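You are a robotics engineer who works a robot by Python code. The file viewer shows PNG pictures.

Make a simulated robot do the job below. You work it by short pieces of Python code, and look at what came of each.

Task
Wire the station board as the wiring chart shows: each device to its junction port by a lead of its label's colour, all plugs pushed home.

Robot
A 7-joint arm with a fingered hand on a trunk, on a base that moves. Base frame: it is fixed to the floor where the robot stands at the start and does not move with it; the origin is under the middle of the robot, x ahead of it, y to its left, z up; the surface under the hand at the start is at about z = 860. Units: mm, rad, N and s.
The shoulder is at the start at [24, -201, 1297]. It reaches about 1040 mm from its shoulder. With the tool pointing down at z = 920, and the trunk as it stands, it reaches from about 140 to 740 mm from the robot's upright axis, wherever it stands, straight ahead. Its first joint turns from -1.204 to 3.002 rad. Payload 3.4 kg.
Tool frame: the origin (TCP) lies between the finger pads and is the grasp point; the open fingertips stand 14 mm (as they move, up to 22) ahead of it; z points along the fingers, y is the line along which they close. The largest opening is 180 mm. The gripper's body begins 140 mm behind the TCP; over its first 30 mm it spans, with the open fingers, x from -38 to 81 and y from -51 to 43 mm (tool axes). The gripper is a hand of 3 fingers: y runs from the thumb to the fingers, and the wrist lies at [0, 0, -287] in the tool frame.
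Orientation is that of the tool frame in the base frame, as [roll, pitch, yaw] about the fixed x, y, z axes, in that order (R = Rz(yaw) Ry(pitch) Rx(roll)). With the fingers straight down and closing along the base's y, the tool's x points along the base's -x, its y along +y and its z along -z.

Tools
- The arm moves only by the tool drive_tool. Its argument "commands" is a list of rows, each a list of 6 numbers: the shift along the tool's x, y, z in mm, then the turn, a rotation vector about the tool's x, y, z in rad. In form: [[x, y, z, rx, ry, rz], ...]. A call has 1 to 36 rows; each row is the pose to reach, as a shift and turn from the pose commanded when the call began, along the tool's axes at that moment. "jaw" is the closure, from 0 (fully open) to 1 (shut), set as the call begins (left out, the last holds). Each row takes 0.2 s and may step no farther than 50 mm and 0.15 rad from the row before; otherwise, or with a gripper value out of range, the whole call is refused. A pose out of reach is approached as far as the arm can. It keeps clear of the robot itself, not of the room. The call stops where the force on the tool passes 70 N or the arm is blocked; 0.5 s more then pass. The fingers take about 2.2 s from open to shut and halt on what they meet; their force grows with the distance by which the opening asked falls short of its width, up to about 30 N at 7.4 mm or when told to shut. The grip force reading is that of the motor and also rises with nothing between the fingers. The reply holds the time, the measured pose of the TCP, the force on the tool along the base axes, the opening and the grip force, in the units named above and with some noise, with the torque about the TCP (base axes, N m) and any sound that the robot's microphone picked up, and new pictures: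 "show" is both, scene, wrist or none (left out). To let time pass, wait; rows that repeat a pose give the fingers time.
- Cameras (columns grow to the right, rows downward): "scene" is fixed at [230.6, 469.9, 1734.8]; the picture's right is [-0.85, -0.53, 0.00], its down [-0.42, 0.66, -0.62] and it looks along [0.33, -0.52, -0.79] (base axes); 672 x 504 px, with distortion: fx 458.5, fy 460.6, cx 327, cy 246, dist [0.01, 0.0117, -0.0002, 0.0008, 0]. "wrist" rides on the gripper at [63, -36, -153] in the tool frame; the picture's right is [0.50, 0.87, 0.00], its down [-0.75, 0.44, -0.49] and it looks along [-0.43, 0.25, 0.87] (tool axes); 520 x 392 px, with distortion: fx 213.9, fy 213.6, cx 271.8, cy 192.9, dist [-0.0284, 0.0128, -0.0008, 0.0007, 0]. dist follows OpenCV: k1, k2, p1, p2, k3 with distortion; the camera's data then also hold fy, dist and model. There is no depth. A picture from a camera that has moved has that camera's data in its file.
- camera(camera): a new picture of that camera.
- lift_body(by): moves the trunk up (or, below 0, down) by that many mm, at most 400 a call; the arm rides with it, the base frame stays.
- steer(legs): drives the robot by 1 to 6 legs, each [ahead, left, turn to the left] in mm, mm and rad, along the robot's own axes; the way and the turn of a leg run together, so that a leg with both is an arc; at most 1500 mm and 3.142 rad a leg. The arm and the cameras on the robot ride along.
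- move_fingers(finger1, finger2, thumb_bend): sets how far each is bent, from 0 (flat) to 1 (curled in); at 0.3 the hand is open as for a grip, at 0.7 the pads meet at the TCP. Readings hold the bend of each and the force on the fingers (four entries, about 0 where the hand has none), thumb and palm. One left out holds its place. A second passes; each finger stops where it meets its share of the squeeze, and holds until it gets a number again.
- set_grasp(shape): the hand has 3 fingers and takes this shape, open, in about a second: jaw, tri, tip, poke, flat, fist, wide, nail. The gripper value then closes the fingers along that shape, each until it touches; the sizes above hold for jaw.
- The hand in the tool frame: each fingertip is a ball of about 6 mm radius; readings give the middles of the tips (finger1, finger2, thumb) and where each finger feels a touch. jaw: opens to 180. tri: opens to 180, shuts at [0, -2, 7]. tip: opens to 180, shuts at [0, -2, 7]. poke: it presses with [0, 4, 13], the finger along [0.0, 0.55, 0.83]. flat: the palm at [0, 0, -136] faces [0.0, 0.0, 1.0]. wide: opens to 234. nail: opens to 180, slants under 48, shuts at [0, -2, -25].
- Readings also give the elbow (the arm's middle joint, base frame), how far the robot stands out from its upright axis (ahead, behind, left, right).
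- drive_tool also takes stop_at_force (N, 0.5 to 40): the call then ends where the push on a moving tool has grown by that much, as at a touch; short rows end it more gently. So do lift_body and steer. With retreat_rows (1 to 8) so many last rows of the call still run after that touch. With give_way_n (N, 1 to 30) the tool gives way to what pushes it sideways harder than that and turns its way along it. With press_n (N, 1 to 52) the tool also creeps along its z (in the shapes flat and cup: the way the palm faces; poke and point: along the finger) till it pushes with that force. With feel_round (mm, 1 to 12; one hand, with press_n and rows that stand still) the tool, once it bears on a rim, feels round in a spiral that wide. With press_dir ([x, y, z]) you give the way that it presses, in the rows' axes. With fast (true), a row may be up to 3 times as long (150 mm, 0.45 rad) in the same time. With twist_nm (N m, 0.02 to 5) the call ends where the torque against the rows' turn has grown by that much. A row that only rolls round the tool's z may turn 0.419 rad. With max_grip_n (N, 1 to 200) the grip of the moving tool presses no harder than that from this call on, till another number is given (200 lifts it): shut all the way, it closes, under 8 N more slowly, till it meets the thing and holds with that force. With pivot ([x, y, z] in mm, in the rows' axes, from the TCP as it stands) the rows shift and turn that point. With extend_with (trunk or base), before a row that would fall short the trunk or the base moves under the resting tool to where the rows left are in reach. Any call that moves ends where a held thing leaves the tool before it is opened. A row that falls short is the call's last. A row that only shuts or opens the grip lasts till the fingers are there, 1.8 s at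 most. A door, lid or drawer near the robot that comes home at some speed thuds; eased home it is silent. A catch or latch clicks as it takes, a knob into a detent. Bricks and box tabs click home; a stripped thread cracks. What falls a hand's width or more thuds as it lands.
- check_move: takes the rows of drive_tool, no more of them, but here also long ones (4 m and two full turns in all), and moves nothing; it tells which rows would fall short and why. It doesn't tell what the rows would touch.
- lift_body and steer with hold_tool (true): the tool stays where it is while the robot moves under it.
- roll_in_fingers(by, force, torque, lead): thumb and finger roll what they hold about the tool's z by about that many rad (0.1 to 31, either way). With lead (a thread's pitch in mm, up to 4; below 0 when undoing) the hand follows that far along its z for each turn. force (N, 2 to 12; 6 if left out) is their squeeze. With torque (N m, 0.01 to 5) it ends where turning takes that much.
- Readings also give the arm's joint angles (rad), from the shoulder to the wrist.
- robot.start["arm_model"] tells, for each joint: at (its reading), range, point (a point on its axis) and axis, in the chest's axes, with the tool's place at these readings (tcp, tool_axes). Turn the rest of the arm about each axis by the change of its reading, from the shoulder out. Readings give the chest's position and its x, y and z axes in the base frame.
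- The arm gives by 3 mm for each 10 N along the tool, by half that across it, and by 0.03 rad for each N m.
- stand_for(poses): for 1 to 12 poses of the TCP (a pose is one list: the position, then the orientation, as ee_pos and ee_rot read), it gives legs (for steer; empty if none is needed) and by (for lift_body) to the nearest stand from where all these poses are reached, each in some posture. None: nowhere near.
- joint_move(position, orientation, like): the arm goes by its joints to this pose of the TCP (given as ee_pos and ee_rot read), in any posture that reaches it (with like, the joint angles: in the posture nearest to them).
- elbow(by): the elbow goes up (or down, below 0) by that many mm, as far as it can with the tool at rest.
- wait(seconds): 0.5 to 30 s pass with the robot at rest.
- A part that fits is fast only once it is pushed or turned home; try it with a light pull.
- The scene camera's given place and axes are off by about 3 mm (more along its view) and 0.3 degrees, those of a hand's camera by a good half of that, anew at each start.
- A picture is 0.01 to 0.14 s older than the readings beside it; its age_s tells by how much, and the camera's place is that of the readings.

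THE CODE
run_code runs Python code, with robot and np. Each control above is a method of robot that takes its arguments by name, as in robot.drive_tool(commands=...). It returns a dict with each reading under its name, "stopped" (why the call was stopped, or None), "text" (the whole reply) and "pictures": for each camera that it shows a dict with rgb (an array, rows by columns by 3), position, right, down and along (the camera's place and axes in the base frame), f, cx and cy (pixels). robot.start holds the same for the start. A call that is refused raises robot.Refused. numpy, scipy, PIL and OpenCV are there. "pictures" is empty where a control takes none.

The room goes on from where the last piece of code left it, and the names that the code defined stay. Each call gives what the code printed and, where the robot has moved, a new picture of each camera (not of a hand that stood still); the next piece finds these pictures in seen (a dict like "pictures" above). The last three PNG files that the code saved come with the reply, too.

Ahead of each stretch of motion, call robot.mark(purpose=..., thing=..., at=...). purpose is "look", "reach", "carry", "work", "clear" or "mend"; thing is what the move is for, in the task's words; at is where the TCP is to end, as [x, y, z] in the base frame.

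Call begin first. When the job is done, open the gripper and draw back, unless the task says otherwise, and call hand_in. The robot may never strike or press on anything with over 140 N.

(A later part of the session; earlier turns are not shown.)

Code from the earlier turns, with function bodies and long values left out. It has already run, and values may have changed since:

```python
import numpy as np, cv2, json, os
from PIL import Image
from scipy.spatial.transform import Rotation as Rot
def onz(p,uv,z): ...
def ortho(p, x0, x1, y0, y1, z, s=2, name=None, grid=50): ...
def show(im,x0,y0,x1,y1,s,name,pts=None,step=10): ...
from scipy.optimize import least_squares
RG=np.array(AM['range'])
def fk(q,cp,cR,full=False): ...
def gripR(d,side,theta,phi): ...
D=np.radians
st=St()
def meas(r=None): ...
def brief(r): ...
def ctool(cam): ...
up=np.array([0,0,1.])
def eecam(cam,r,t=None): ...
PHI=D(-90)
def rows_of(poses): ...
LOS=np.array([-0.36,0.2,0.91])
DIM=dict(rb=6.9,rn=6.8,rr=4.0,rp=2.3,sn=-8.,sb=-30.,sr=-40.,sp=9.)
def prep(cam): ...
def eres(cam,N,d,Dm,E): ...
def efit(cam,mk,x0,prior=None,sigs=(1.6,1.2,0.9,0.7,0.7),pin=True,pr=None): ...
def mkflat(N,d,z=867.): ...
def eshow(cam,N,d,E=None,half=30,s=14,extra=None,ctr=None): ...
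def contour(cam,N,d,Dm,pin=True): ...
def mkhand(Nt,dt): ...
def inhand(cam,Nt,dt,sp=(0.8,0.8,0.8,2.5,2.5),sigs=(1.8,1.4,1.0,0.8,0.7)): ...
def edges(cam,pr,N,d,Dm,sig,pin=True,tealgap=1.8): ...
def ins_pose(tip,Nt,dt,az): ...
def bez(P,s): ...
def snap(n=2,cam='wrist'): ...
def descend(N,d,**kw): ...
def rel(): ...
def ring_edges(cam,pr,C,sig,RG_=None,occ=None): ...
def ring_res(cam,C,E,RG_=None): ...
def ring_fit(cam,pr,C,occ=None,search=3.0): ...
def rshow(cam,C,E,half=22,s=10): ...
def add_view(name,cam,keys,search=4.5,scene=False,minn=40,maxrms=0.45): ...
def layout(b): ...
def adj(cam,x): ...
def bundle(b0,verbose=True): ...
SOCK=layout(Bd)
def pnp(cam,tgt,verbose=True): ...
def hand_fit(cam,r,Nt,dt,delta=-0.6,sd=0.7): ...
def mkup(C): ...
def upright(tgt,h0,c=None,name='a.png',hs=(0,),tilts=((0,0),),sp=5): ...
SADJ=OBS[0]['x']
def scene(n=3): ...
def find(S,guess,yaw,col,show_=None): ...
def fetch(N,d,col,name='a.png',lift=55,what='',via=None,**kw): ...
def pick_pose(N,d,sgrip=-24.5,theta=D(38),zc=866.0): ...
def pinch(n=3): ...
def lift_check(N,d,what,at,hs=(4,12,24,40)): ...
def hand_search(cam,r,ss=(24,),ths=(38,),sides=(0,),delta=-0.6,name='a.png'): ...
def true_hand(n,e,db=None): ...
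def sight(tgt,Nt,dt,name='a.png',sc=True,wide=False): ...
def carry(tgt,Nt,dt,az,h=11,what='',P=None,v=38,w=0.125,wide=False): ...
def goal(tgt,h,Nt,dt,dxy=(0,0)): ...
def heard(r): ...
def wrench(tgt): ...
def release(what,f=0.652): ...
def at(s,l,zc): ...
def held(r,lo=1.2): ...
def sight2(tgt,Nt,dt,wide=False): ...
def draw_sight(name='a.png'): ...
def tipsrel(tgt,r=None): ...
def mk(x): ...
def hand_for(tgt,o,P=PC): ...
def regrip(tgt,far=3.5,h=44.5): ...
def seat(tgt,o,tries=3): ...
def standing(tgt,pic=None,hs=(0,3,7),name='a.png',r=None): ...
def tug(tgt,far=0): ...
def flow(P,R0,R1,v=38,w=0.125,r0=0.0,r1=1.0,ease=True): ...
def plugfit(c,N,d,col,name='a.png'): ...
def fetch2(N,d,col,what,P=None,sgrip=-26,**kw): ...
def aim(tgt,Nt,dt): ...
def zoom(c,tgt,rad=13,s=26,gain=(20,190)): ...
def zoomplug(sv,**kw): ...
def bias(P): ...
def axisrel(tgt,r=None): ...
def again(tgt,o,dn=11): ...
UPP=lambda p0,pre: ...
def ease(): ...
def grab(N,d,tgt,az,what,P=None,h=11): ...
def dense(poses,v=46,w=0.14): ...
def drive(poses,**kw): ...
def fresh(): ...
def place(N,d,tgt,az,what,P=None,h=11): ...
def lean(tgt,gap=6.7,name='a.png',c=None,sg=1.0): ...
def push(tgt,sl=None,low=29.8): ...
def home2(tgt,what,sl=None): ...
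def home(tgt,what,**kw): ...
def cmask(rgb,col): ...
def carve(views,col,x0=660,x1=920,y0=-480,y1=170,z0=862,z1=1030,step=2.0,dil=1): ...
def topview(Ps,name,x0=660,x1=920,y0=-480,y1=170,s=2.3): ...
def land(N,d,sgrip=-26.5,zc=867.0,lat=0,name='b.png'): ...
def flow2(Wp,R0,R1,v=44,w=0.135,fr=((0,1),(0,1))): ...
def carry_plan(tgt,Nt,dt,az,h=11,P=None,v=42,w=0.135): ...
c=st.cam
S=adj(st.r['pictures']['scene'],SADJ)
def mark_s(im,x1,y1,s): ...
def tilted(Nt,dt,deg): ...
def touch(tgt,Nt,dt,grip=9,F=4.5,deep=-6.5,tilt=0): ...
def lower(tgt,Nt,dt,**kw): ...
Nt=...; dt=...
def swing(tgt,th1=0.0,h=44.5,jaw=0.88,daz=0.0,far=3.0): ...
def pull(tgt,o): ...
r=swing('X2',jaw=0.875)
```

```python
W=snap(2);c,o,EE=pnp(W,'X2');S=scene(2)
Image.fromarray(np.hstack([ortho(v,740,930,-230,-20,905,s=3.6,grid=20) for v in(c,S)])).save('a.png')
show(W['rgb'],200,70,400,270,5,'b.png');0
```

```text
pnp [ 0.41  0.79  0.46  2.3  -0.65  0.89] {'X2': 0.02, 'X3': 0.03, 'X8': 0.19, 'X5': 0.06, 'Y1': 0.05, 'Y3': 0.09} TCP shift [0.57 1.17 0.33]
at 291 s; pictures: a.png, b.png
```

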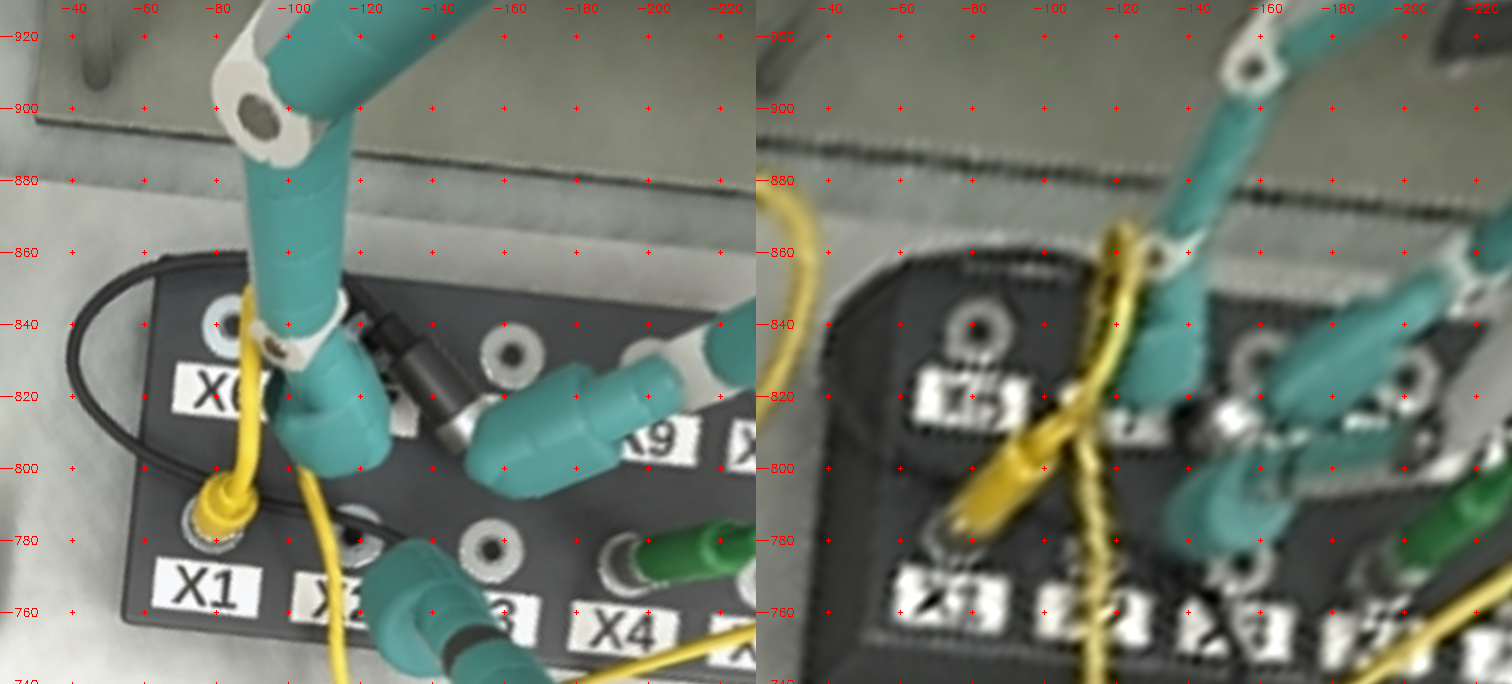

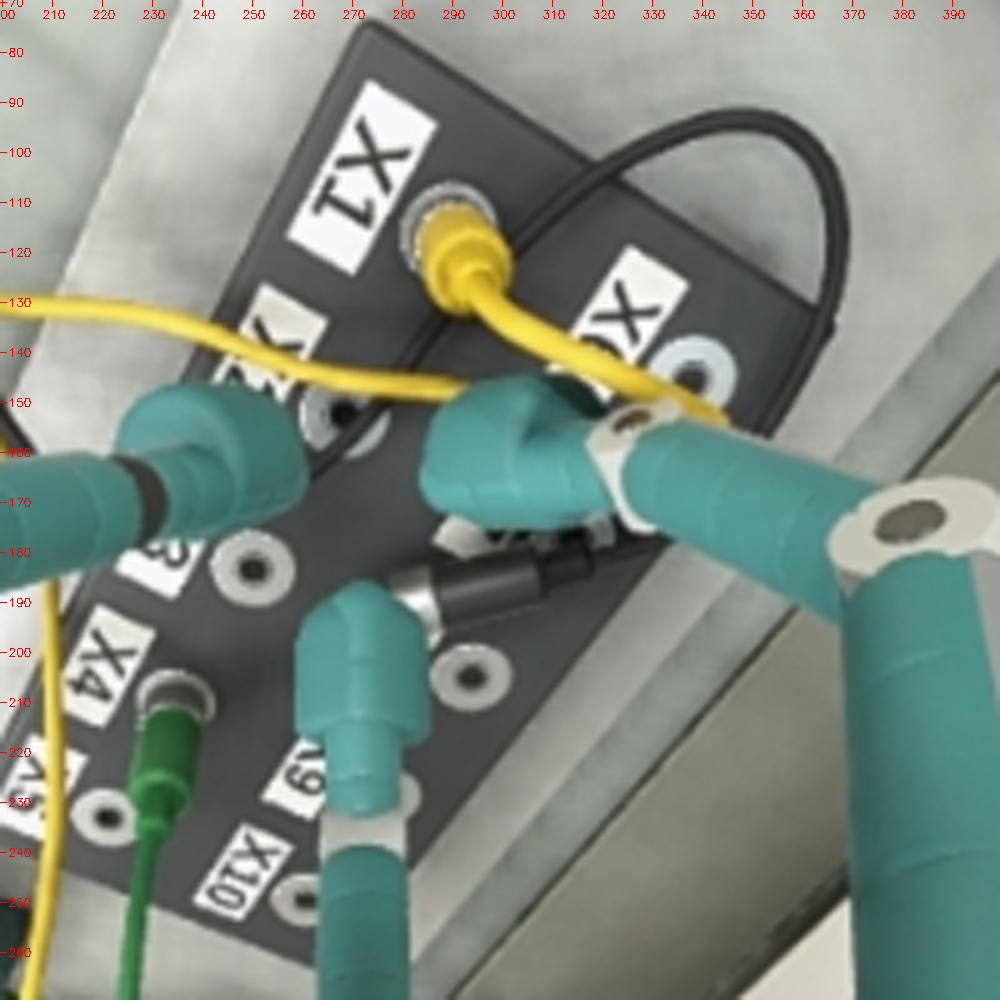

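```python
e0=np.array([-0.79,-0.61,0]);e0/=np.linalg.norm(e0)
(n,e),x,E,rms=efit(c,mkflat(np.array([807,-152,905.9]),e0),[0,0,0],sigs=(2.2,1.6,1.2,0.8,0.7),pin=False);print(n,e,rms,len(E[0]))
Image.fromarray(np.hstack([eshow(c,n,e,E,half=34,s=11),eshow(S,n,e,None,half=17,s=22)])).save('a.png')
ortho(S,380,900,-330,200,866,s=2,name='b.png',grid=50)
print(st.r['ee_pos'],st.r['ee_rot'],st.dp)
```

```text
[ 807.9  -149.12  867.  ] [-0.89 -0.46  0.  ] 0.36413483074604763 25
[785.3, -121.4, 951.8] [3.141, -0.001, 1.461] [0.81 1.03 0.33]
at 291 s; pictures: a.png, b.png
```

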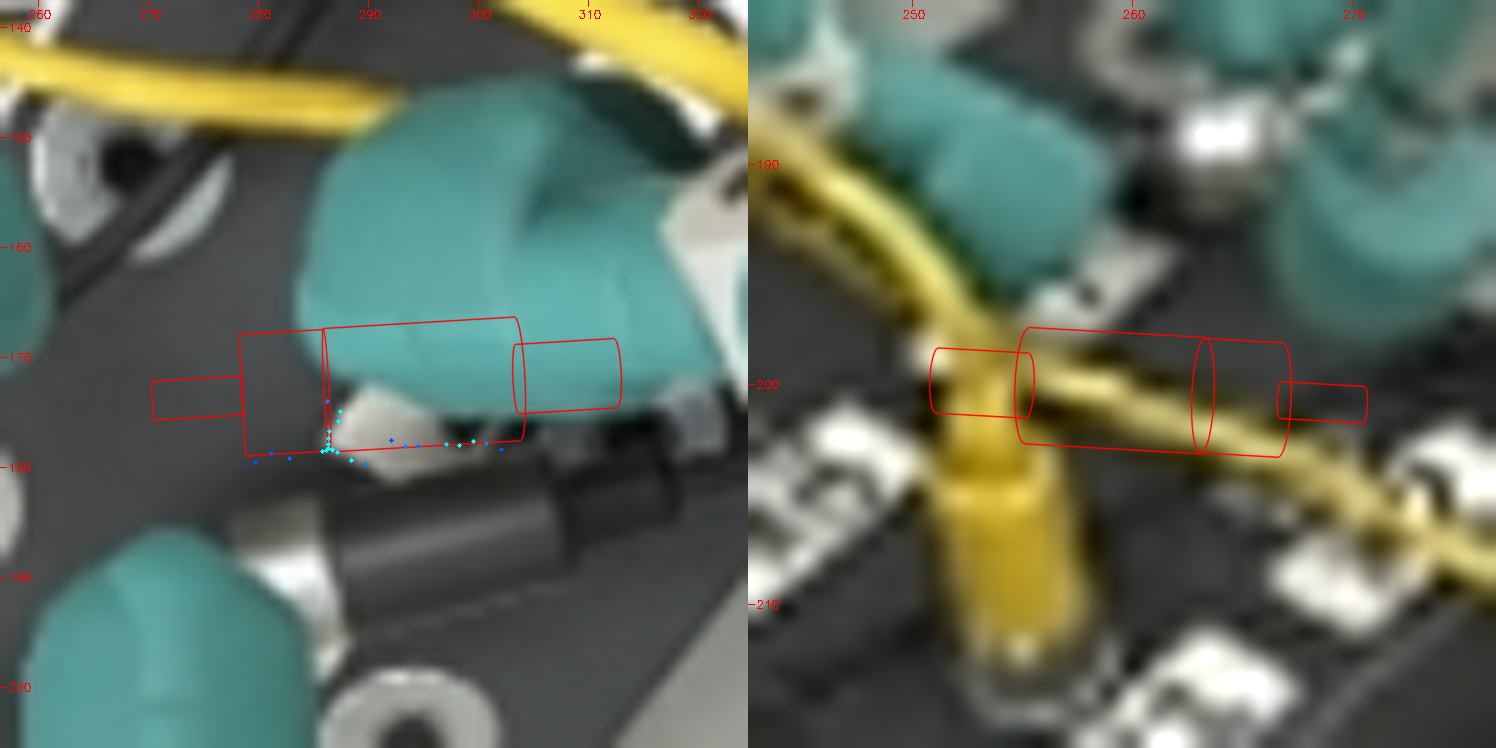

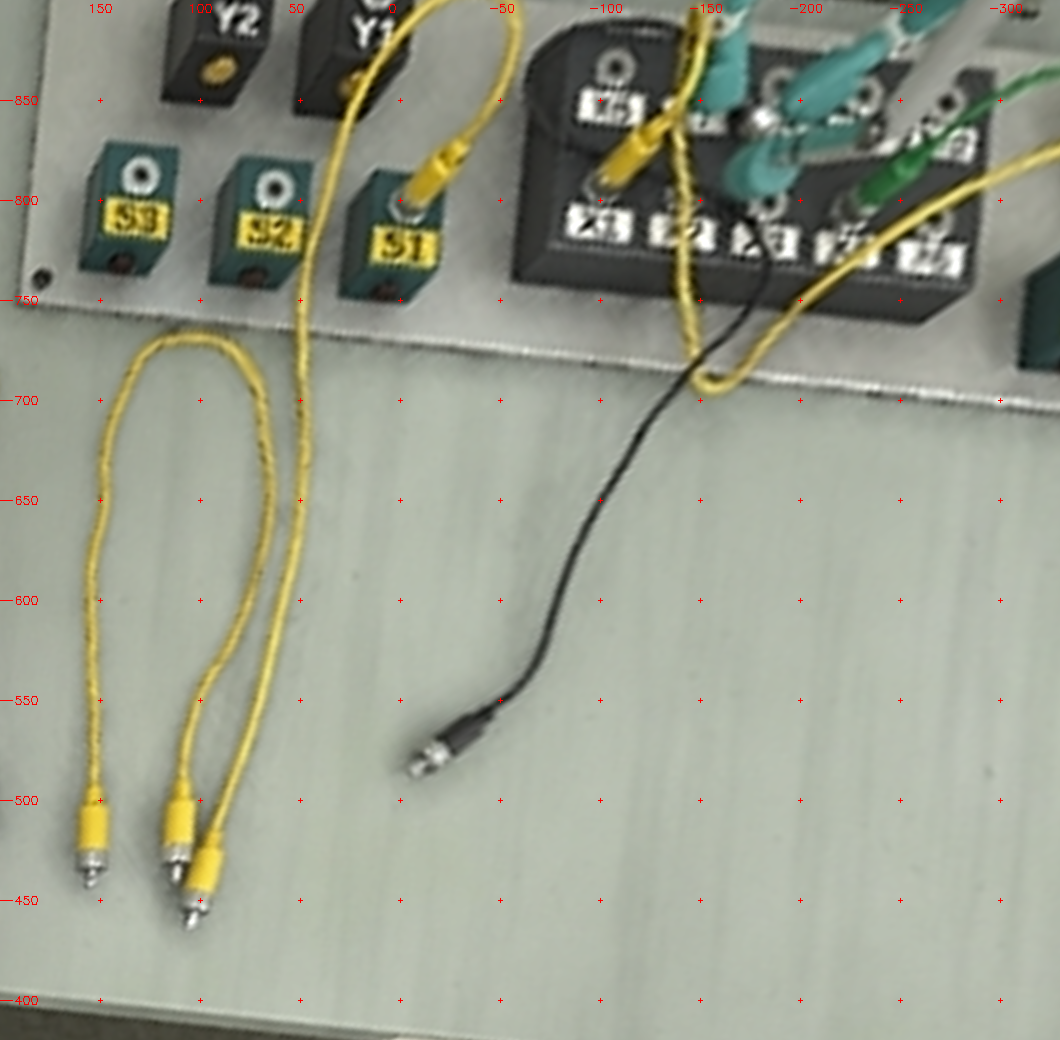

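```python
(n,e),x,E,rms=efit(c,mkflat(np.array([807,-152,905.9]),e0,905.9),[0,0,0],sigs=(2.2,1.6,1.2,0.8,0.7),pin=False);print(n,e,rms,len(E[0]))
def across(n,e,side,zsurf,off=4.5):
    """upright hand across a lying plug; the thumb stands toward 'side'"""
    hd=np.cross(up,e);hd*=np.sign(hd@side);R=gripR(-up,hd,0.0,PHI);C=n-e*15.2-hd*off;C[2]=zsurf+14.6
    return C,R
C,Rg=across(n,e,np.array([-1.,1,0]),898.9)
st.p,st.R=meas();dpv=st.dp+np.array([-0.5,0.7,0])
robot.mark(purpose='mend',thing='black plug that toppled onto the block',at=[float(v) for v in C])
ps=flow([st.p,st.p+[15,-10,3],C+up*34,C+up*22-dpv],st.R,Rg,v=20,w=0.14)
print(robot.check_move(commands=rows_of(ps+[(C,Rg)]))['text'])
r=drive(ps,jaw=0.825,show='wrist');brief(r)
c,o,EE=pnp(eecam(r['pictures']['wrist'],r),'X2');st.cam=c;st.dp=ctool(c)[0]-meas()[0]
(n2,e2),x,E,rms=efit(c,mkflat(n,e,905.9),[0,0,0],sigs=(2.2,1.6,1.2,0.8,0.7));print(n2,e2,rms,len(E[0]))
Image.fromarray(eshow(c,n2,e2,E,half=40,s=10)).save('a.png')
```

```text
[ 807.59 -152.14  905.9 ] [-0.78 -0.63  0.  ] 0.2664199551748608 75
every row is in reach
fingertips at the last pose, as now bent (base frame): [[840.0, -144.0, 906.0], [816.0, -163.0, 906.0], [811.0, -133.0, 906.0]]
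t 293.6 stop None pos [822.6, -147.9, 935.1] rot [-3.141, 0.002, 0.686] F [0.1, -0.2, 0.0] M [0.03, 0.01, -0.03] open 31.7 gf 0.1 
   ff [0.0, 0.0, 0.1, 0.1, 0.0, 0.1] tips [[18.4, 11.0, 7.1], [-19.4, 11.1, 7.4], [0.0, -22.0, 6.5]] bend [0.63, 0.63, 0.63] q [1.754, 0.52, -2.108, 1.047, -1.21, 1.26, -1.824]
   extra {"joints allow a turn about the tool's z of": [4.887, -1.047]}
pnp [ 1.81  1.21  0.19  3.39 -2.26 -1.56] {'X6': 0.06, 'X7': 0.15, 'X3': 0.17, 'X8': 0.11, 'X9': 0.02, 'X5': 0.06, 'X10': 0.03} TCP shift [ 2.05  1.77 -0.1 ]
[ 808.81 -153.17  905.9 ] [-0.76 -0.65  0.  ] 0.4262970823850024 98
at 294 s; pictures: scene, wrist, a.png
```

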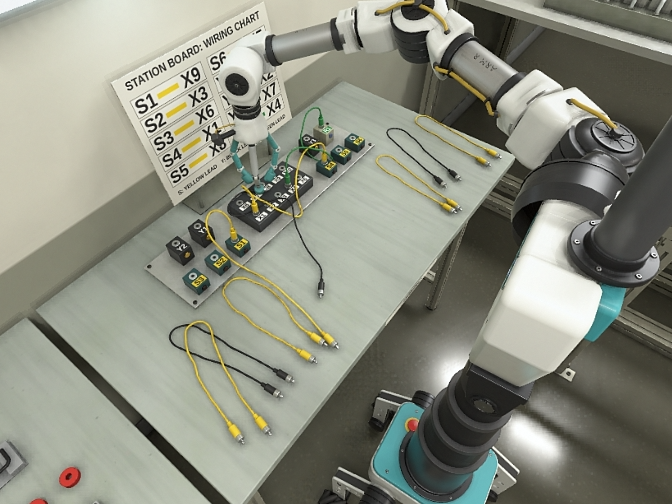

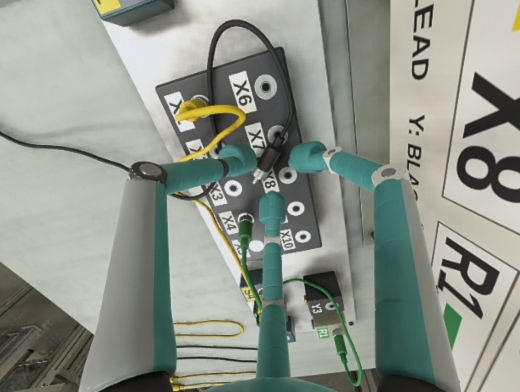

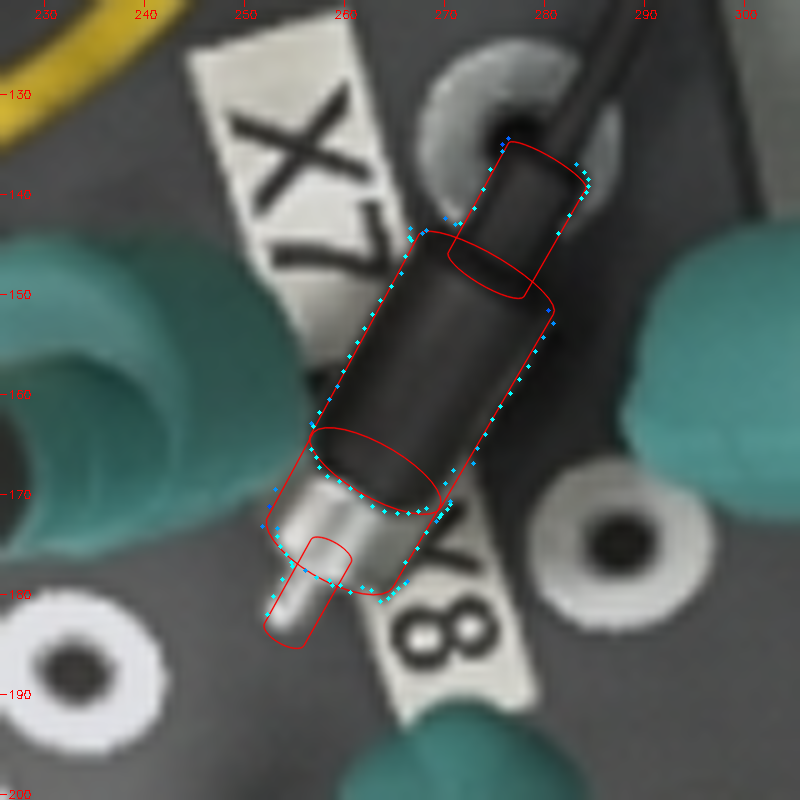

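```python
n,e=n2,e2
C,Rg=across(n,e,np.array([-1.,1,0]),898.9);bs=bias(np.array([0,0,7.]))-[0,0,7]
st.p,st.R=meas();q=C-Rg@bs-st.dp
r=drive([(q+up*12,Rg),(q+up*5,Rg),(q+up*2,Rg),(q+up*0.5,Rg),(q-up*0.7,Rg)],stop_at_force=3);brief(r)
dz=0.8 if r['force'][2]>2 else 0
r=drive([(st.p+up*dz,st.R),(st.p+up*dz,st.R)],jaw=1,max_grip_n=8,show='wrist');brief(r)
show(r['pictures']['wrist']['rgb'],220,110,340,220,7,'a.png');0
```

```text
t 298.2 stop None pos [821.5, -148.9, 913.8] rot [-3.142, 0.0, 0.702] F [-0.2, -0.1, 2.1] M [-0.03, -0.05, 0.02] open 32.0 gf 0.0 
   ff [0.9, 0.9, 0.0, 0.0, 0.1, 0.0] tips [[18.4, 11.0, 7.1], [-19.4, 11.1, 7.4], [0.0, -22.0, 6.5]] bend [0.63, 0.63, 0.63] q [1.723, 0.518, -2.108, 1.042, -1.222, 1.232, -1.841]
   extra {'touch': [[18.6, 10.8, 14.4], [-18.4, 10.5, 14.5], None], "joints allow a turn about the tool's z of": [4.887, -1.047]}
t 299.9 stop None pos [820.8, -147.8, 914.6] rot [-3.142, 0.002, 0.702] F [-0.1, 0.0, 0.3] M [0.04, 0.01, 0.0] open 18.9 gf 7.9 
   ff [3.3, 6.4, 0.0, 0.0, 8.4, 0.0] tips [[6.9, 6.1, 5.2], [-9.0, 7.7, 5.9], [0.4, -14.7, 6.5]] bend [0.69, 0.68, 0.65] q [1.723, 0.518, -2.108, 1.042, -1.222, 1.234, -1.841]
   extra {'touch': [[7.3, 1.9, 5.2], [-6.3, 4.9, 6.5], [0.0, -10.9, 5.8]], "joints allow a turn about the tool's z of": [4.887, -1.047]}
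at 300 s; pictures: scene, wrist, a.png
```

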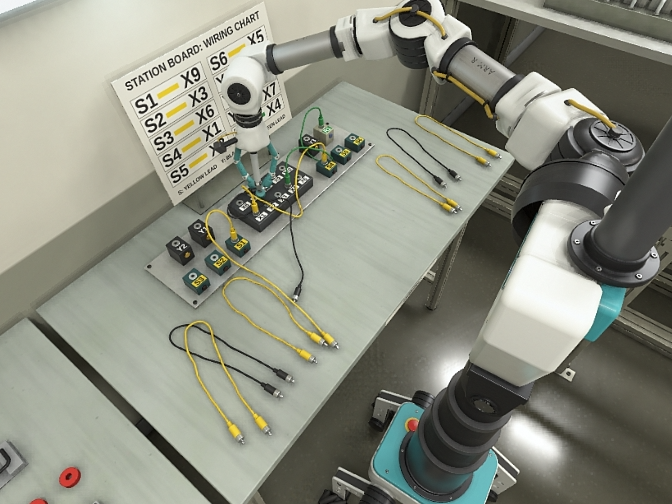

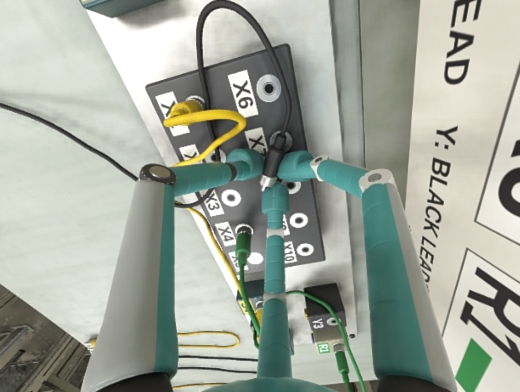

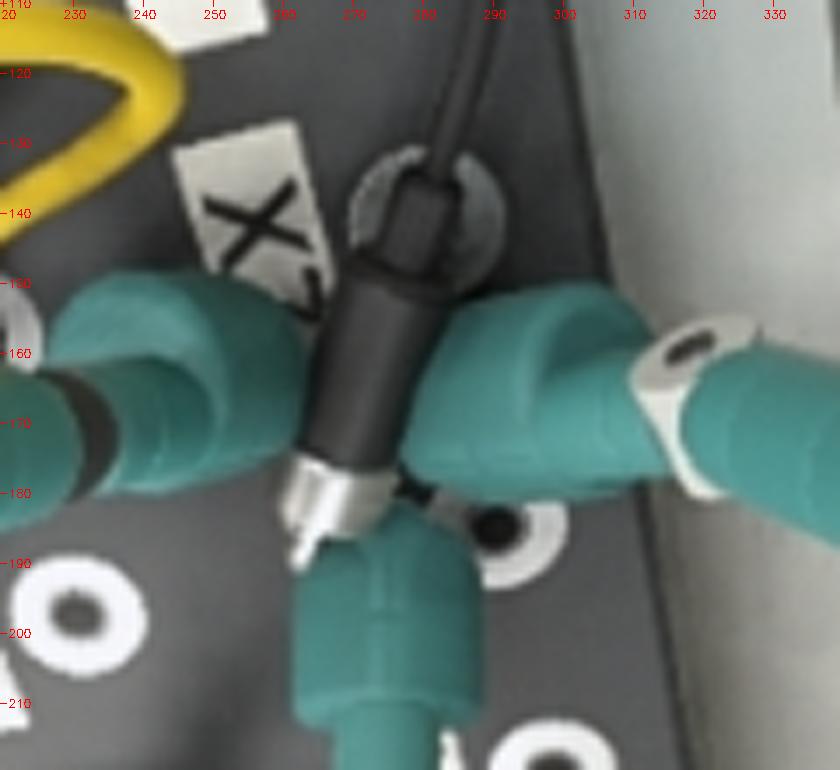

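```python
st.p,st.R=meas();R1_=Rot.from_rotvec([0,0,-D(32)]).as_matrix()@st.R;q=np.array([480,-215,877.4])
ps=flow2([st.p,st.p+[-8,-2,45],(740,-160,990),(600,-195,965),(500,-212,912),q+[2,0,12],q],st.R,R1_,v=40,fr=((0,.1,.8,1),(0,0,1,1)))
t=robot.check_move(commands=rows_of(ps))['text'];print(t)
if 'every row' in t:
    robot.mark(purpose='mend',thing='black plug back to the table',at=[float(v) for v in q])
    r=drive(ps,show='wrist');brief(r)
    if not r['stopped']:
        r=drive([(st.p,st.R)],jaw=0.85,show='both');brief(r)
        S=adj(r['pictures']['scene'],SADJ);ortho(S,380,900,-400,200,866,s=2,name='b.png',grid=50)
```

```text
every row is in reach
fingertips at the last pose, as now bent (base frame): [[489.0, -222.0, 873.0], [473.0, -227.0, 873.0], [478.0, -203.0, 872.0]]
t 303.2 stop None pos [480.2, -217.1, 878.7] rot [3.135, 0.008, 0.153] F [0.8, 0.9, -0.5] M [0.01, 0.01, 0.02] open 19.2 gf 5.4 
   ff [3.1, 4.0, 0.1, 0.1, 6.9, 0.0] tips [[9.7, 6.6, 6.2], [-9.4, 5.1, 5.2], [0.4, -14.7, 6.5]] bend [0.68, 0.69, 0.65] q [1.838, 1.239, -2.187, 2.227, -1.751, 1.232, -0.726]
   extra {'touch': [[8.6, 1.6, 5.8], [-9.0, 2.9, 5.7], [-0.6, -11.0, 6.4]], "joints allow a turn about the tool's z of": [3.665, -2.269]}
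t 304.9 stop None pos [480.3, -217.1, 878.8] rot [3.135, 0.008, 0.153] F [1.0, 0.2, -0.4] M [0.0, 0.03, 0.01] open 26.0 gf 0.1 
   ff [0.1, 0.1, 0.0, 0.0, 0.1, 0.1] tips [[18.0, 8.2, 7.7], [-16.3, 8.9, 7.0], [-0.3, -19.4, 8.6]] bend [0.64, 0.65, 0.65] q [1.838, 1.239, -2.187, 2.227, -1.749, 1.232, -0.728]
   extra {'mean force': [0.24, -0.05, 0.01], "joints allow a turn about the tool's z of": [3.665, -2.269]}
at 305 s; pictures: scene, wrist, b.png
```

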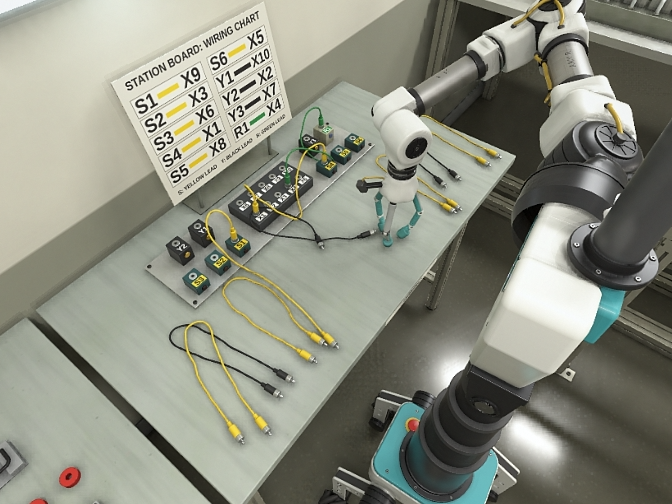

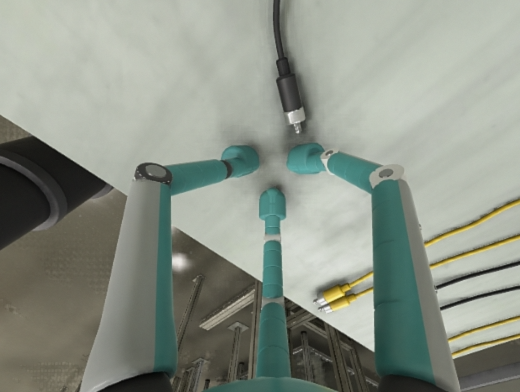

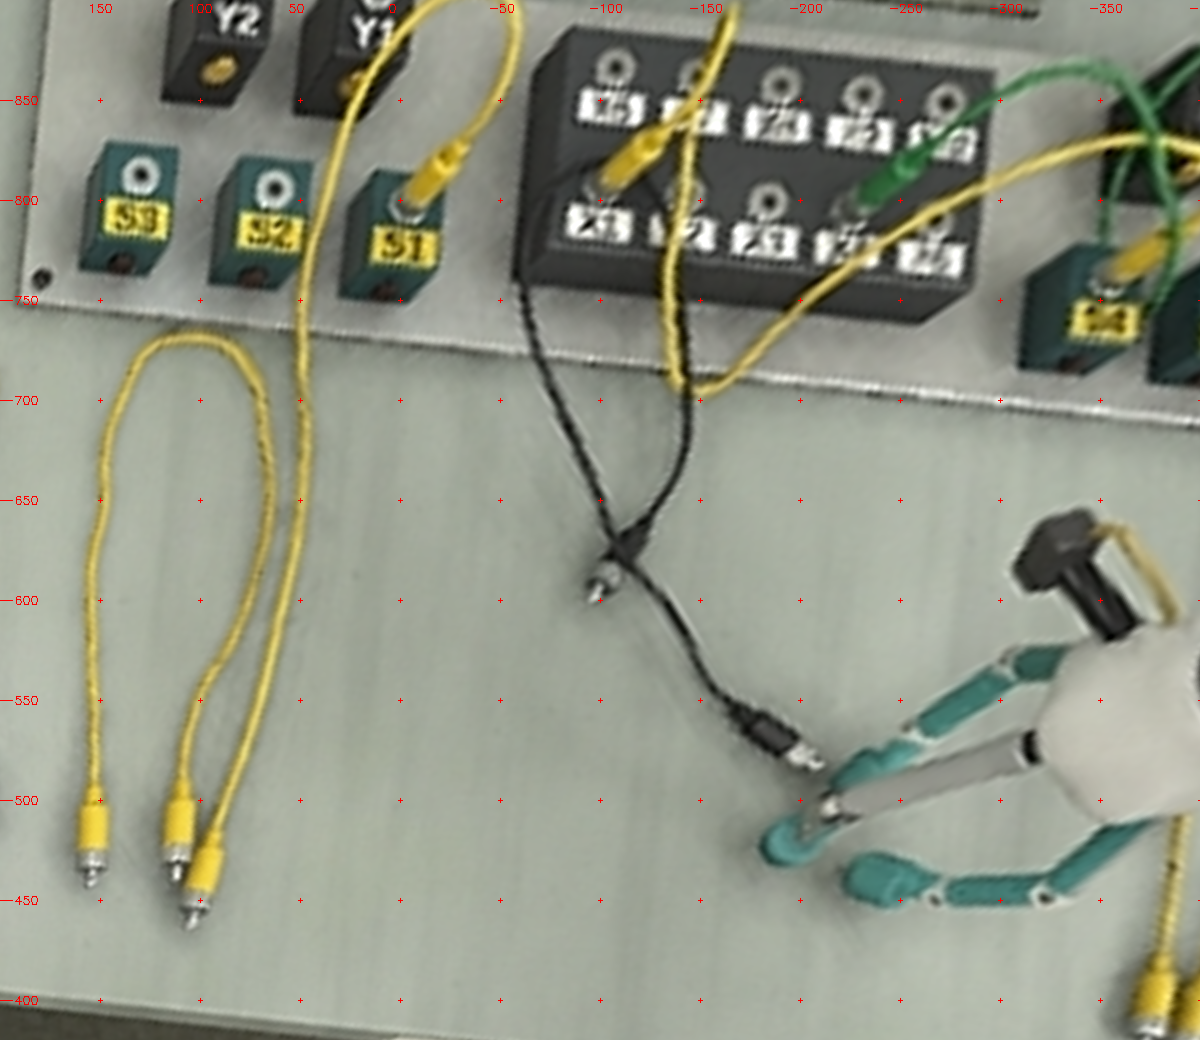

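```python
OPEN2=dict(finger1=0.662,finger2=0.662,thumb_bend=0.632)
S=scene(2);ortho(S,420,900,-330,120,866,s=2.2,name='a.png',grid=50)
W=snap(1);N,d=plugfit(W,np.array([521,-203,867.]),np.array([-0.5,-0.866,0]),'k',name='b.png')
st.p,st.R=meas();pp,Rp=pick_pose(N,d,sgrip=-38,zc=867.2);pre=pp-Rp@LOS*26+up*4
ps=flow([st.p,st.p+up*50,pre+up*40,pre],st.R,Rp,v=30,w=0.14,r0=0.05,r1=0.97)
print(len(ps),robot.check_move(commands=rows_of(ps+[(pp,Rp)]))['text'])
```

```text
plug [ 520.03 -203.26  867.  ] yaw 56.2 rms 0.18 n=40 moved [-1.  -0.3  0. ]
21 would fall short: row 20, 21, 22 (row 20: joint 6, 7 at its end (1 is at the shoulder); short by 4.0 mm and 0.035 rad; another posture of the arm reaches the last pose; with extend_with the robot looks for a place from which the rows are in reach)
fingertips at the last pose, as now bent (base frame): [[529.0, -161.0, 865.0], [557.0, -181.0, 865.0], [532.0, -187.0, 888.0]]
at 307 s; pictures: scene, wrist, a.png, b.png
```

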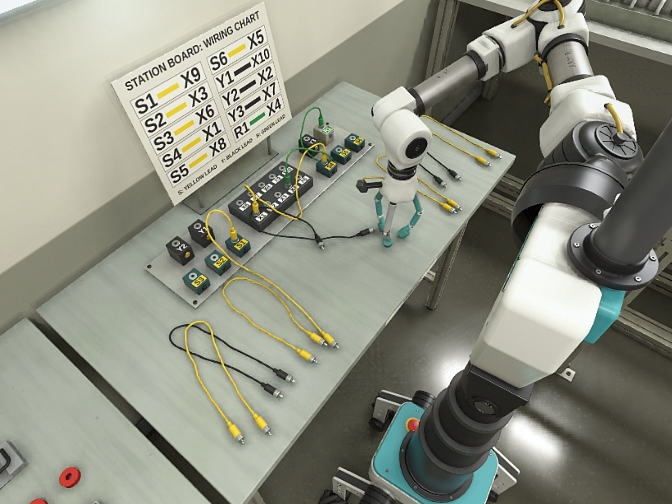

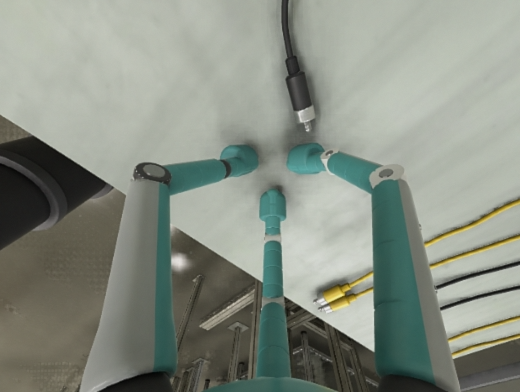

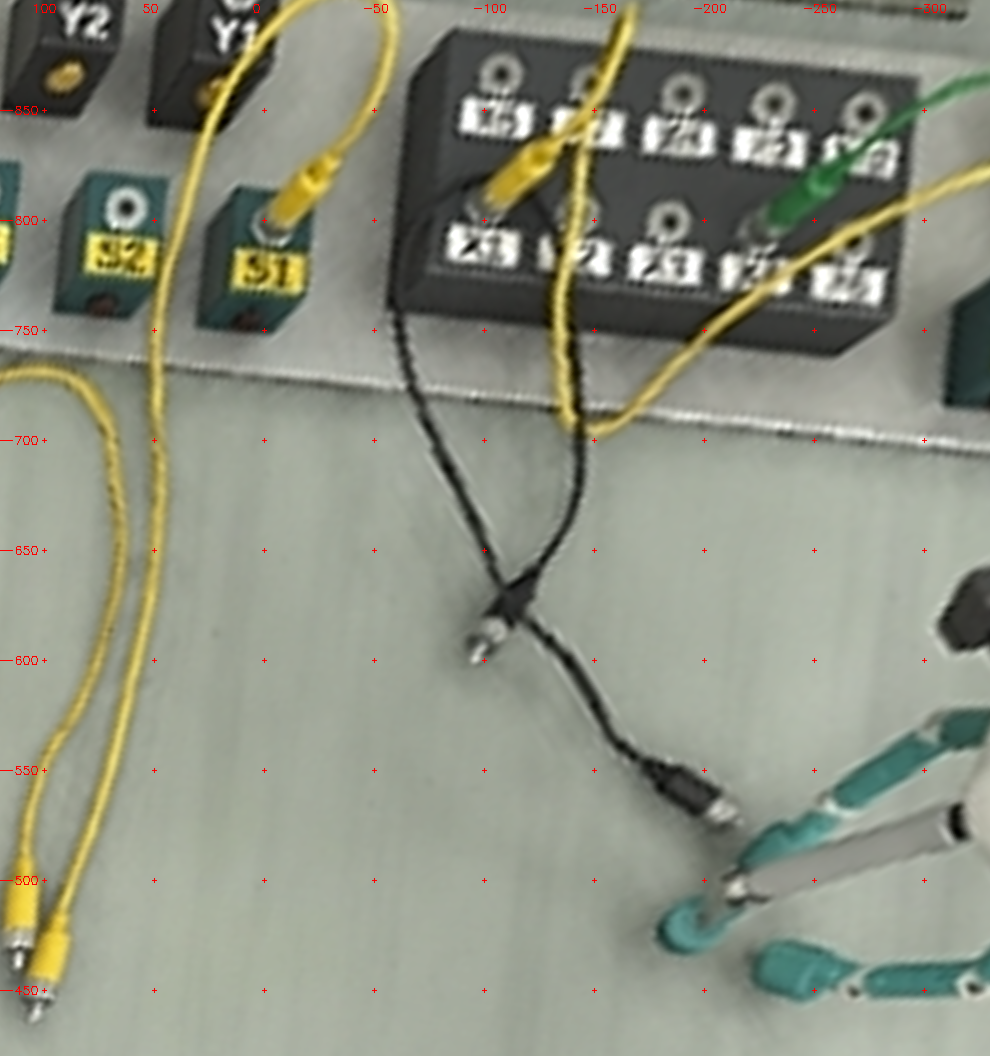

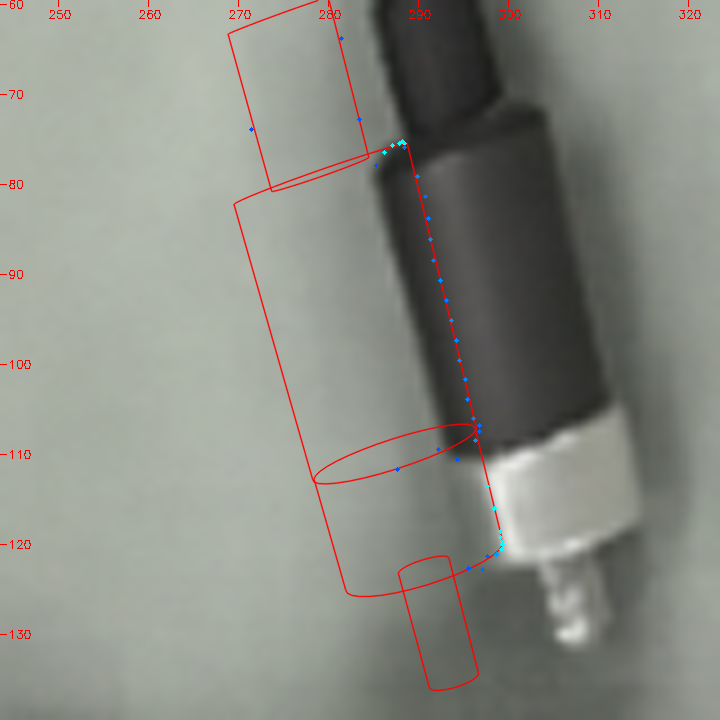

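```python
def blackfind(c,N,d,rng=14,name='a.png'):
    pr=prep(c);best=[];lf=np.cross(up,d)
    for l in np.arange(-rng,rng+.1,3.5):
      for s in(-4,0,4):
        try:(n,e),x,E,rms=efit(c,mkflat(N+lf*l+d*s,d),[0,0,0],sigs=(2.2,1.4,0.8),pr=pr)
        except Exception: continue
        if len(E[0])<10:continue
        res=np.abs(eres(c,n,e,DIM,E))/np.sqrt(E[3]);best.append(((E[3]*np.exp(-(res/0.45)**2)).sum(),n,e,E,rms))
    sc,n,e,E,rms=max(best,key=lambda b:b[0]);print('plug',n,'yaw %.1f score %.0f rms %.2f n=%d'%(np.degrees(np.arctan2(-e[1],-e[0])),sc,rms,len(E[0])));st.rms,st.nE=rms,len(E[0])
    if name:Image.fromarray(eshow(c,n,e,E,half=40,s=9)).save(name)
    return n,e
g=onz(W,np.array([306.,120.]),867);N,d=blackfind(W,np.array([g[0],g[1],867.]),d,rng=4)
for th in(38,40,42,45):
    pp,Rp=pick_pose(N,d,sgrip=-38,zc=867.2,theta=D(th));pre=pp-Rp@LOS*26+up*4
    ps=flow([st.p,st.p+up*50,pre+up*40,pre],st.R,Rp,v=30,w=0.14,r0=0.05,r1=0.97)
    print(th,len(ps),robot.check_move(commands=rows_of(ps+[(pp,Rp)]))['text'][:150])
print(robot.start['arm_model'])
```

```text
plug [ 528.75 -210.46  867.  ] yaw 57.6 score 63 rms 0.36 n=115
38 21 would fall short: row 19, 20, 21, 22 (row 19: joint 6, 7 at its end (1 is at the shoulder); short by 3.0 mm and 0.052 rad; another posture of the arm 
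40 21 would fall short: row 20, 21, 22 (row 20: joint 6, 7 at its end (1 is at the shoulder); short by 6.0 mm and 0.07 rad; another posture of the arm reach
42 21 would fall short: row 20, 21, 22 (row 20: joint 6, 7 at its end (1 is at the shoulder); short by 5.0 mm and 0.07 rad; another posture of the arm reach
45 21 would fall short: row 20, 21, 22 (row 20: joint 6, 7 at its end (1 is at the shoulder); short by 5.0 mm and 0.052 rad; another posture of the arm reac
{'at': [1.04737, 1.45054, -0.5311, 2.13593, -1.34408, 2.03017, 2.27504], 'range': [[-1.15192, 2.96706], [-0.40143, 2.56563], [-2.56563, 2.56563], [0.03491, 2.51327], [-2.86234, 2.86234], [-2.00713, 2.00713], [-3.00197, 3.00197]], 'point': [[18.0, -118.6, 1.3], [18.0, -193.5, 1.7], [30.0, -308.1, -4.6], [85.8, -573.6, -3.2], [180.3, -532.9, 54.8], [300.5, -340.9, 161.8], [301.4, -341.5, 106.8]], 'axis': [[-0.0001, -1.0, 0.0058], [-0.4986, -0.0049, -0.8668], [0.104, -0.9931, -0.0541], [-0.4896, -0.0985, 0.8664], [0.6755, 0.5855, 0.4483], [-0.6473, 0.762, -0.0198], [0.0171, -0.0115, -0.9998]], 'slides': [False, False, False, False, False, False, False], 'tcp': [305.4, -344.2, -125.4], 'tool_axes': [[-0.9999, -0.0002, -0.0171], [0.0, 0.9999, -0.0115], [0.0171, -0.0115, -0.9998]]}
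at 307 s; pictures: scene, wrist, a.png
```

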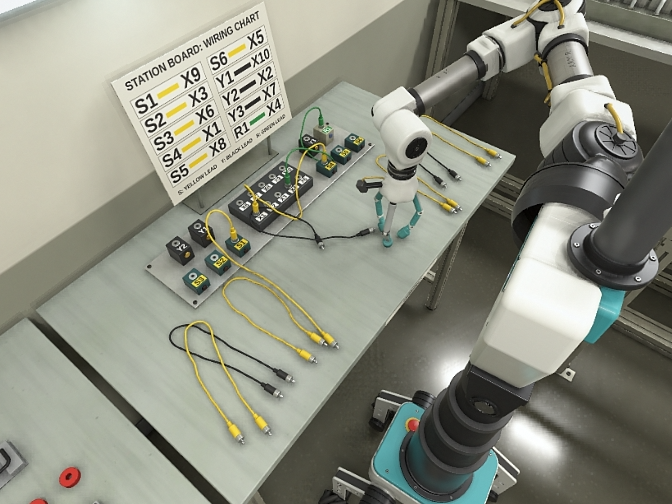

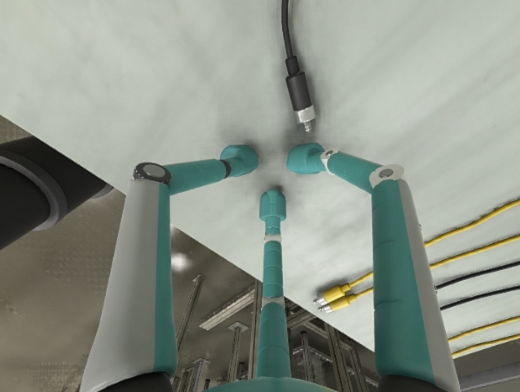

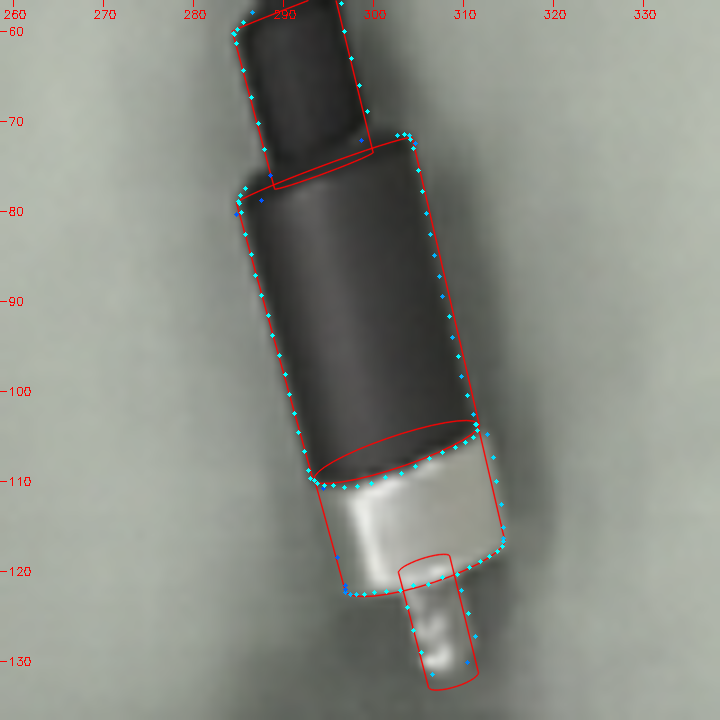

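```python
print(st.r['chest position'],st.r['chest axes'],st.r['elbow'],st.r['joint angles'])
pp,Rp=pick_pose(N,d,sgrip=-38,zc=867.2)
ph,Rh=ins_pose(SOCK['Y2'],*true_hand(Rp.T@(N-pp),Rp.T@d),D(20))
ee=lambda p,R:[float(v) for v in np.r_[p,Rot.from_matrix(R).as_euler('xyz')]]
print(robot.stand_for(poses=[ee(pp,Rp),ee(ph,Rh)]))
```

```text
[160.3, 43.0, 1276.4] [[0.9997, 0.0001, -0.0225], [0.0, 1.0, 0.0052], [0.0225, -0.0052, 0.9997]] [328.6, -506.5, 1292.7] [1.838, 1.239, -2.187, 2.227, -1.749, 1.232, -0.728]
{'stopped': None, 'text': 'legs: []\nby: -100.0', 'legs': [], 'by': -100.0, 'pictures': {}}
at 307 s; pictures: scene, wrist
```

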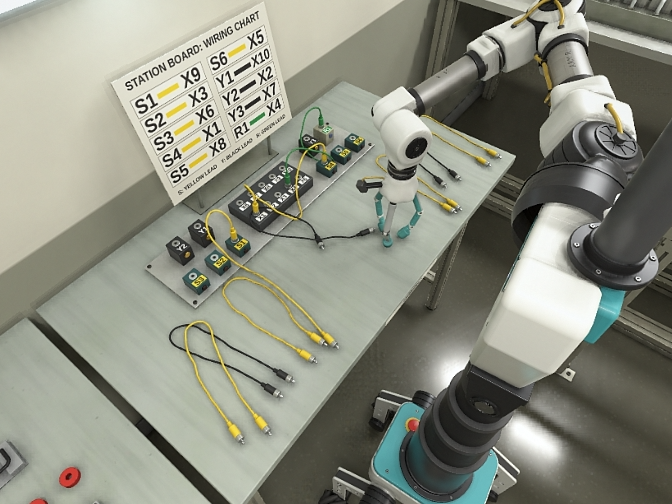

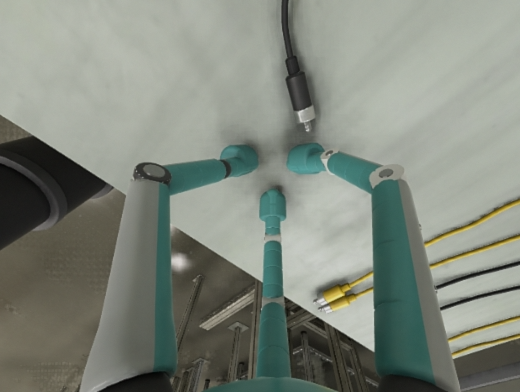

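```python
def margin(p,R,dx=0,dy=0,dz=0,turn=0,qi=(1.4,0.6,-1.85,1.3,-1.1,1.8,-2.6)):
    cp=np.array(st.r['chest position'])+[dx,dy,dz];cR=Rot.from_rotvec([0,0,turn]).as_matrix()@np.array(st.r['chest axes']).T
    def f(q):
        a,B=fk(q,cp,cR);m=np.minimum(q-RG[:,0],RG[:,1]-q)
        return np.r_[a-p,300*Rot.from_matrix(B@R.T).as_rotvec(),0.3*(q-qi),8*np.clip(0.35-m,0,None)]
    s=least_squares(f,np.clip(qi,RG[:,0]+1e-3,RG[:,1]-1e-3));q=s.x;m=np.minimum(q-RG[:,0],RG[:,1]-q)
    return round(float(m.min()),2),int(m.argmin()+1),round(float(np.linalg.norm(s.fun[:6])),1),q.round(2),fk(q,cp,cR,True)[2][3].round(0)
for kw in({},dict(dz=-100),dict(dz=100),dict(dy=-100),dict(dy=100),dict(turn=0.3),dict(turn=-0.3),dict(dx=-60),dict(dx=50)):
    print(kw,margin(pp,Rp,**kw),margin(ph,Rh,qi=(1.6,0.5,-1.8,1.6,-2.2,1.2,-1.6),**kw)[:3])
```

```text
{} (-0.13, 7, 0.2, array([ 1.62,  0.31, -2.26,  1.4 , -1.39,  1.81, -3.13]), array([ 552., -246., 1268.])) (0.49, 2, 0.0)
{'dz': -100} (-0.13, 7, 0.2, array([ 1.83,  0.35, -2.27,  1.54, -1.27,  1.89, -3.13]), array([ 543., -260., 1243.])) (0.51, 2, 0.0)
{'dz': 100} (-0.17, 7, 0.2, array([ 1.42,  0.25, -2.25,  1.2 , -1.5 ,  1.75, -3.17]), array([ 548., -223., 1291.])) (0.45, 2, 0.0)
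{'dy': -100} (-0.08, 7, 0.2, array([ 1.59,  0.09, -2.25,  1.25, -1.26,  1.84, -3.08]), array([ 564., -260., 1256.])) (0.25, 2, 0.0)
{'dy': 100} (-0.23, 7, 0.2, array([ 1.66,  0.52, -2.29,  1.49, -1.52,  1.8 , -3.23]), array([ 524., -222., 1278.])) (0.67, 6, 0.0)
{'turn': 0.3} (0.02, 7, 0.1, array([ 1.63,  0.7 , -2.27,  1.61, -1.41,  1.79, -2.99]), array([ 599., -263., 1267.])) (0.55, 6, 0.0)
{'turn': -0.3} (-0.3, 7, 0.2, array([ 1.61, -0.05, -2.27,  1.18, -1.4 ,  1.84, -3.3 ]), array([ 499., -219., 1263.])) (0.15, 2, 0.1)
{'dx': -60} (-0.3, 7, 0.2, array([ 1.6 ,  0.25, -2.26,  1.17, -1.4 ,  1.85, -3.3 ]), array([ 498., -220., 1261.])) (0.41, 2, 0.0)
{'dx': 50} (0.01, 7, 0.1, array([ 1.63,  0.36, -2.26,  1.58, -1.38,  1.79, -2.99]), array([ 598., -261., 1269.])) (0.53, 2, 0.0)
at 307 s; pictures: none, as the robot has not moved
```

```python
def yawed(N,d,deg,s=-37):
    e=Rot.from_rotvec([0,0,D(deg)]).apply(d);return N+(d-e)*s,e
for off in(-8,-11,-14,-18):
    N2,d2=yawed(N,d,off);pp,Rp=pick_pose(N2,d2,sgrip=-38,zc=867.2);pre=pp-Rp@LOS*26+up*4
    ps=flow([st.p,st.p+up*50,pre+up*40,pre],st.R,Rp,v=30,w=0.14,r0=0.05,r1=0.97)
    print(off,len(ps),robot.check_move(commands=rows_of(ps+[(pp,Rp)]))['text'][:150])
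W=snap(1);N,d=blackfind(W,N,d,rng=4)
```

```text
-8 20 would fall short: row 19, 20, 21 (row 19: joint 6, 7 at its end (1 is at the shoulder); short by 4.0 mm and 0.035 rad; another posture of the arm reac
-11 20 would fall short: row 21 (row 21: joint 6, 7 at its end (1 is at the shoulder); short by 28.0 mm and 0.017 rad; another posture of the arm reaches the
-14 20 would fall short: row 21 (row 21: joint 6, 7 at its end (1 is at the shoulder); short by 10.0 mm and 0.0 rad; another posture of the arm reaches the l
-18 19 every row is in reach
fingertips at the last pose, as now bent (base frame): [[541.0, -165.0, 865.0], [562.0, -191.0, 865.0], [537.0, -190.0, 888.0]]
plug [ 528.72 -210.44  867.  ] yaw 57.5 score 62 rms 0.36 n=115
at 307 s; pictures: scene, wrist, a.png
```

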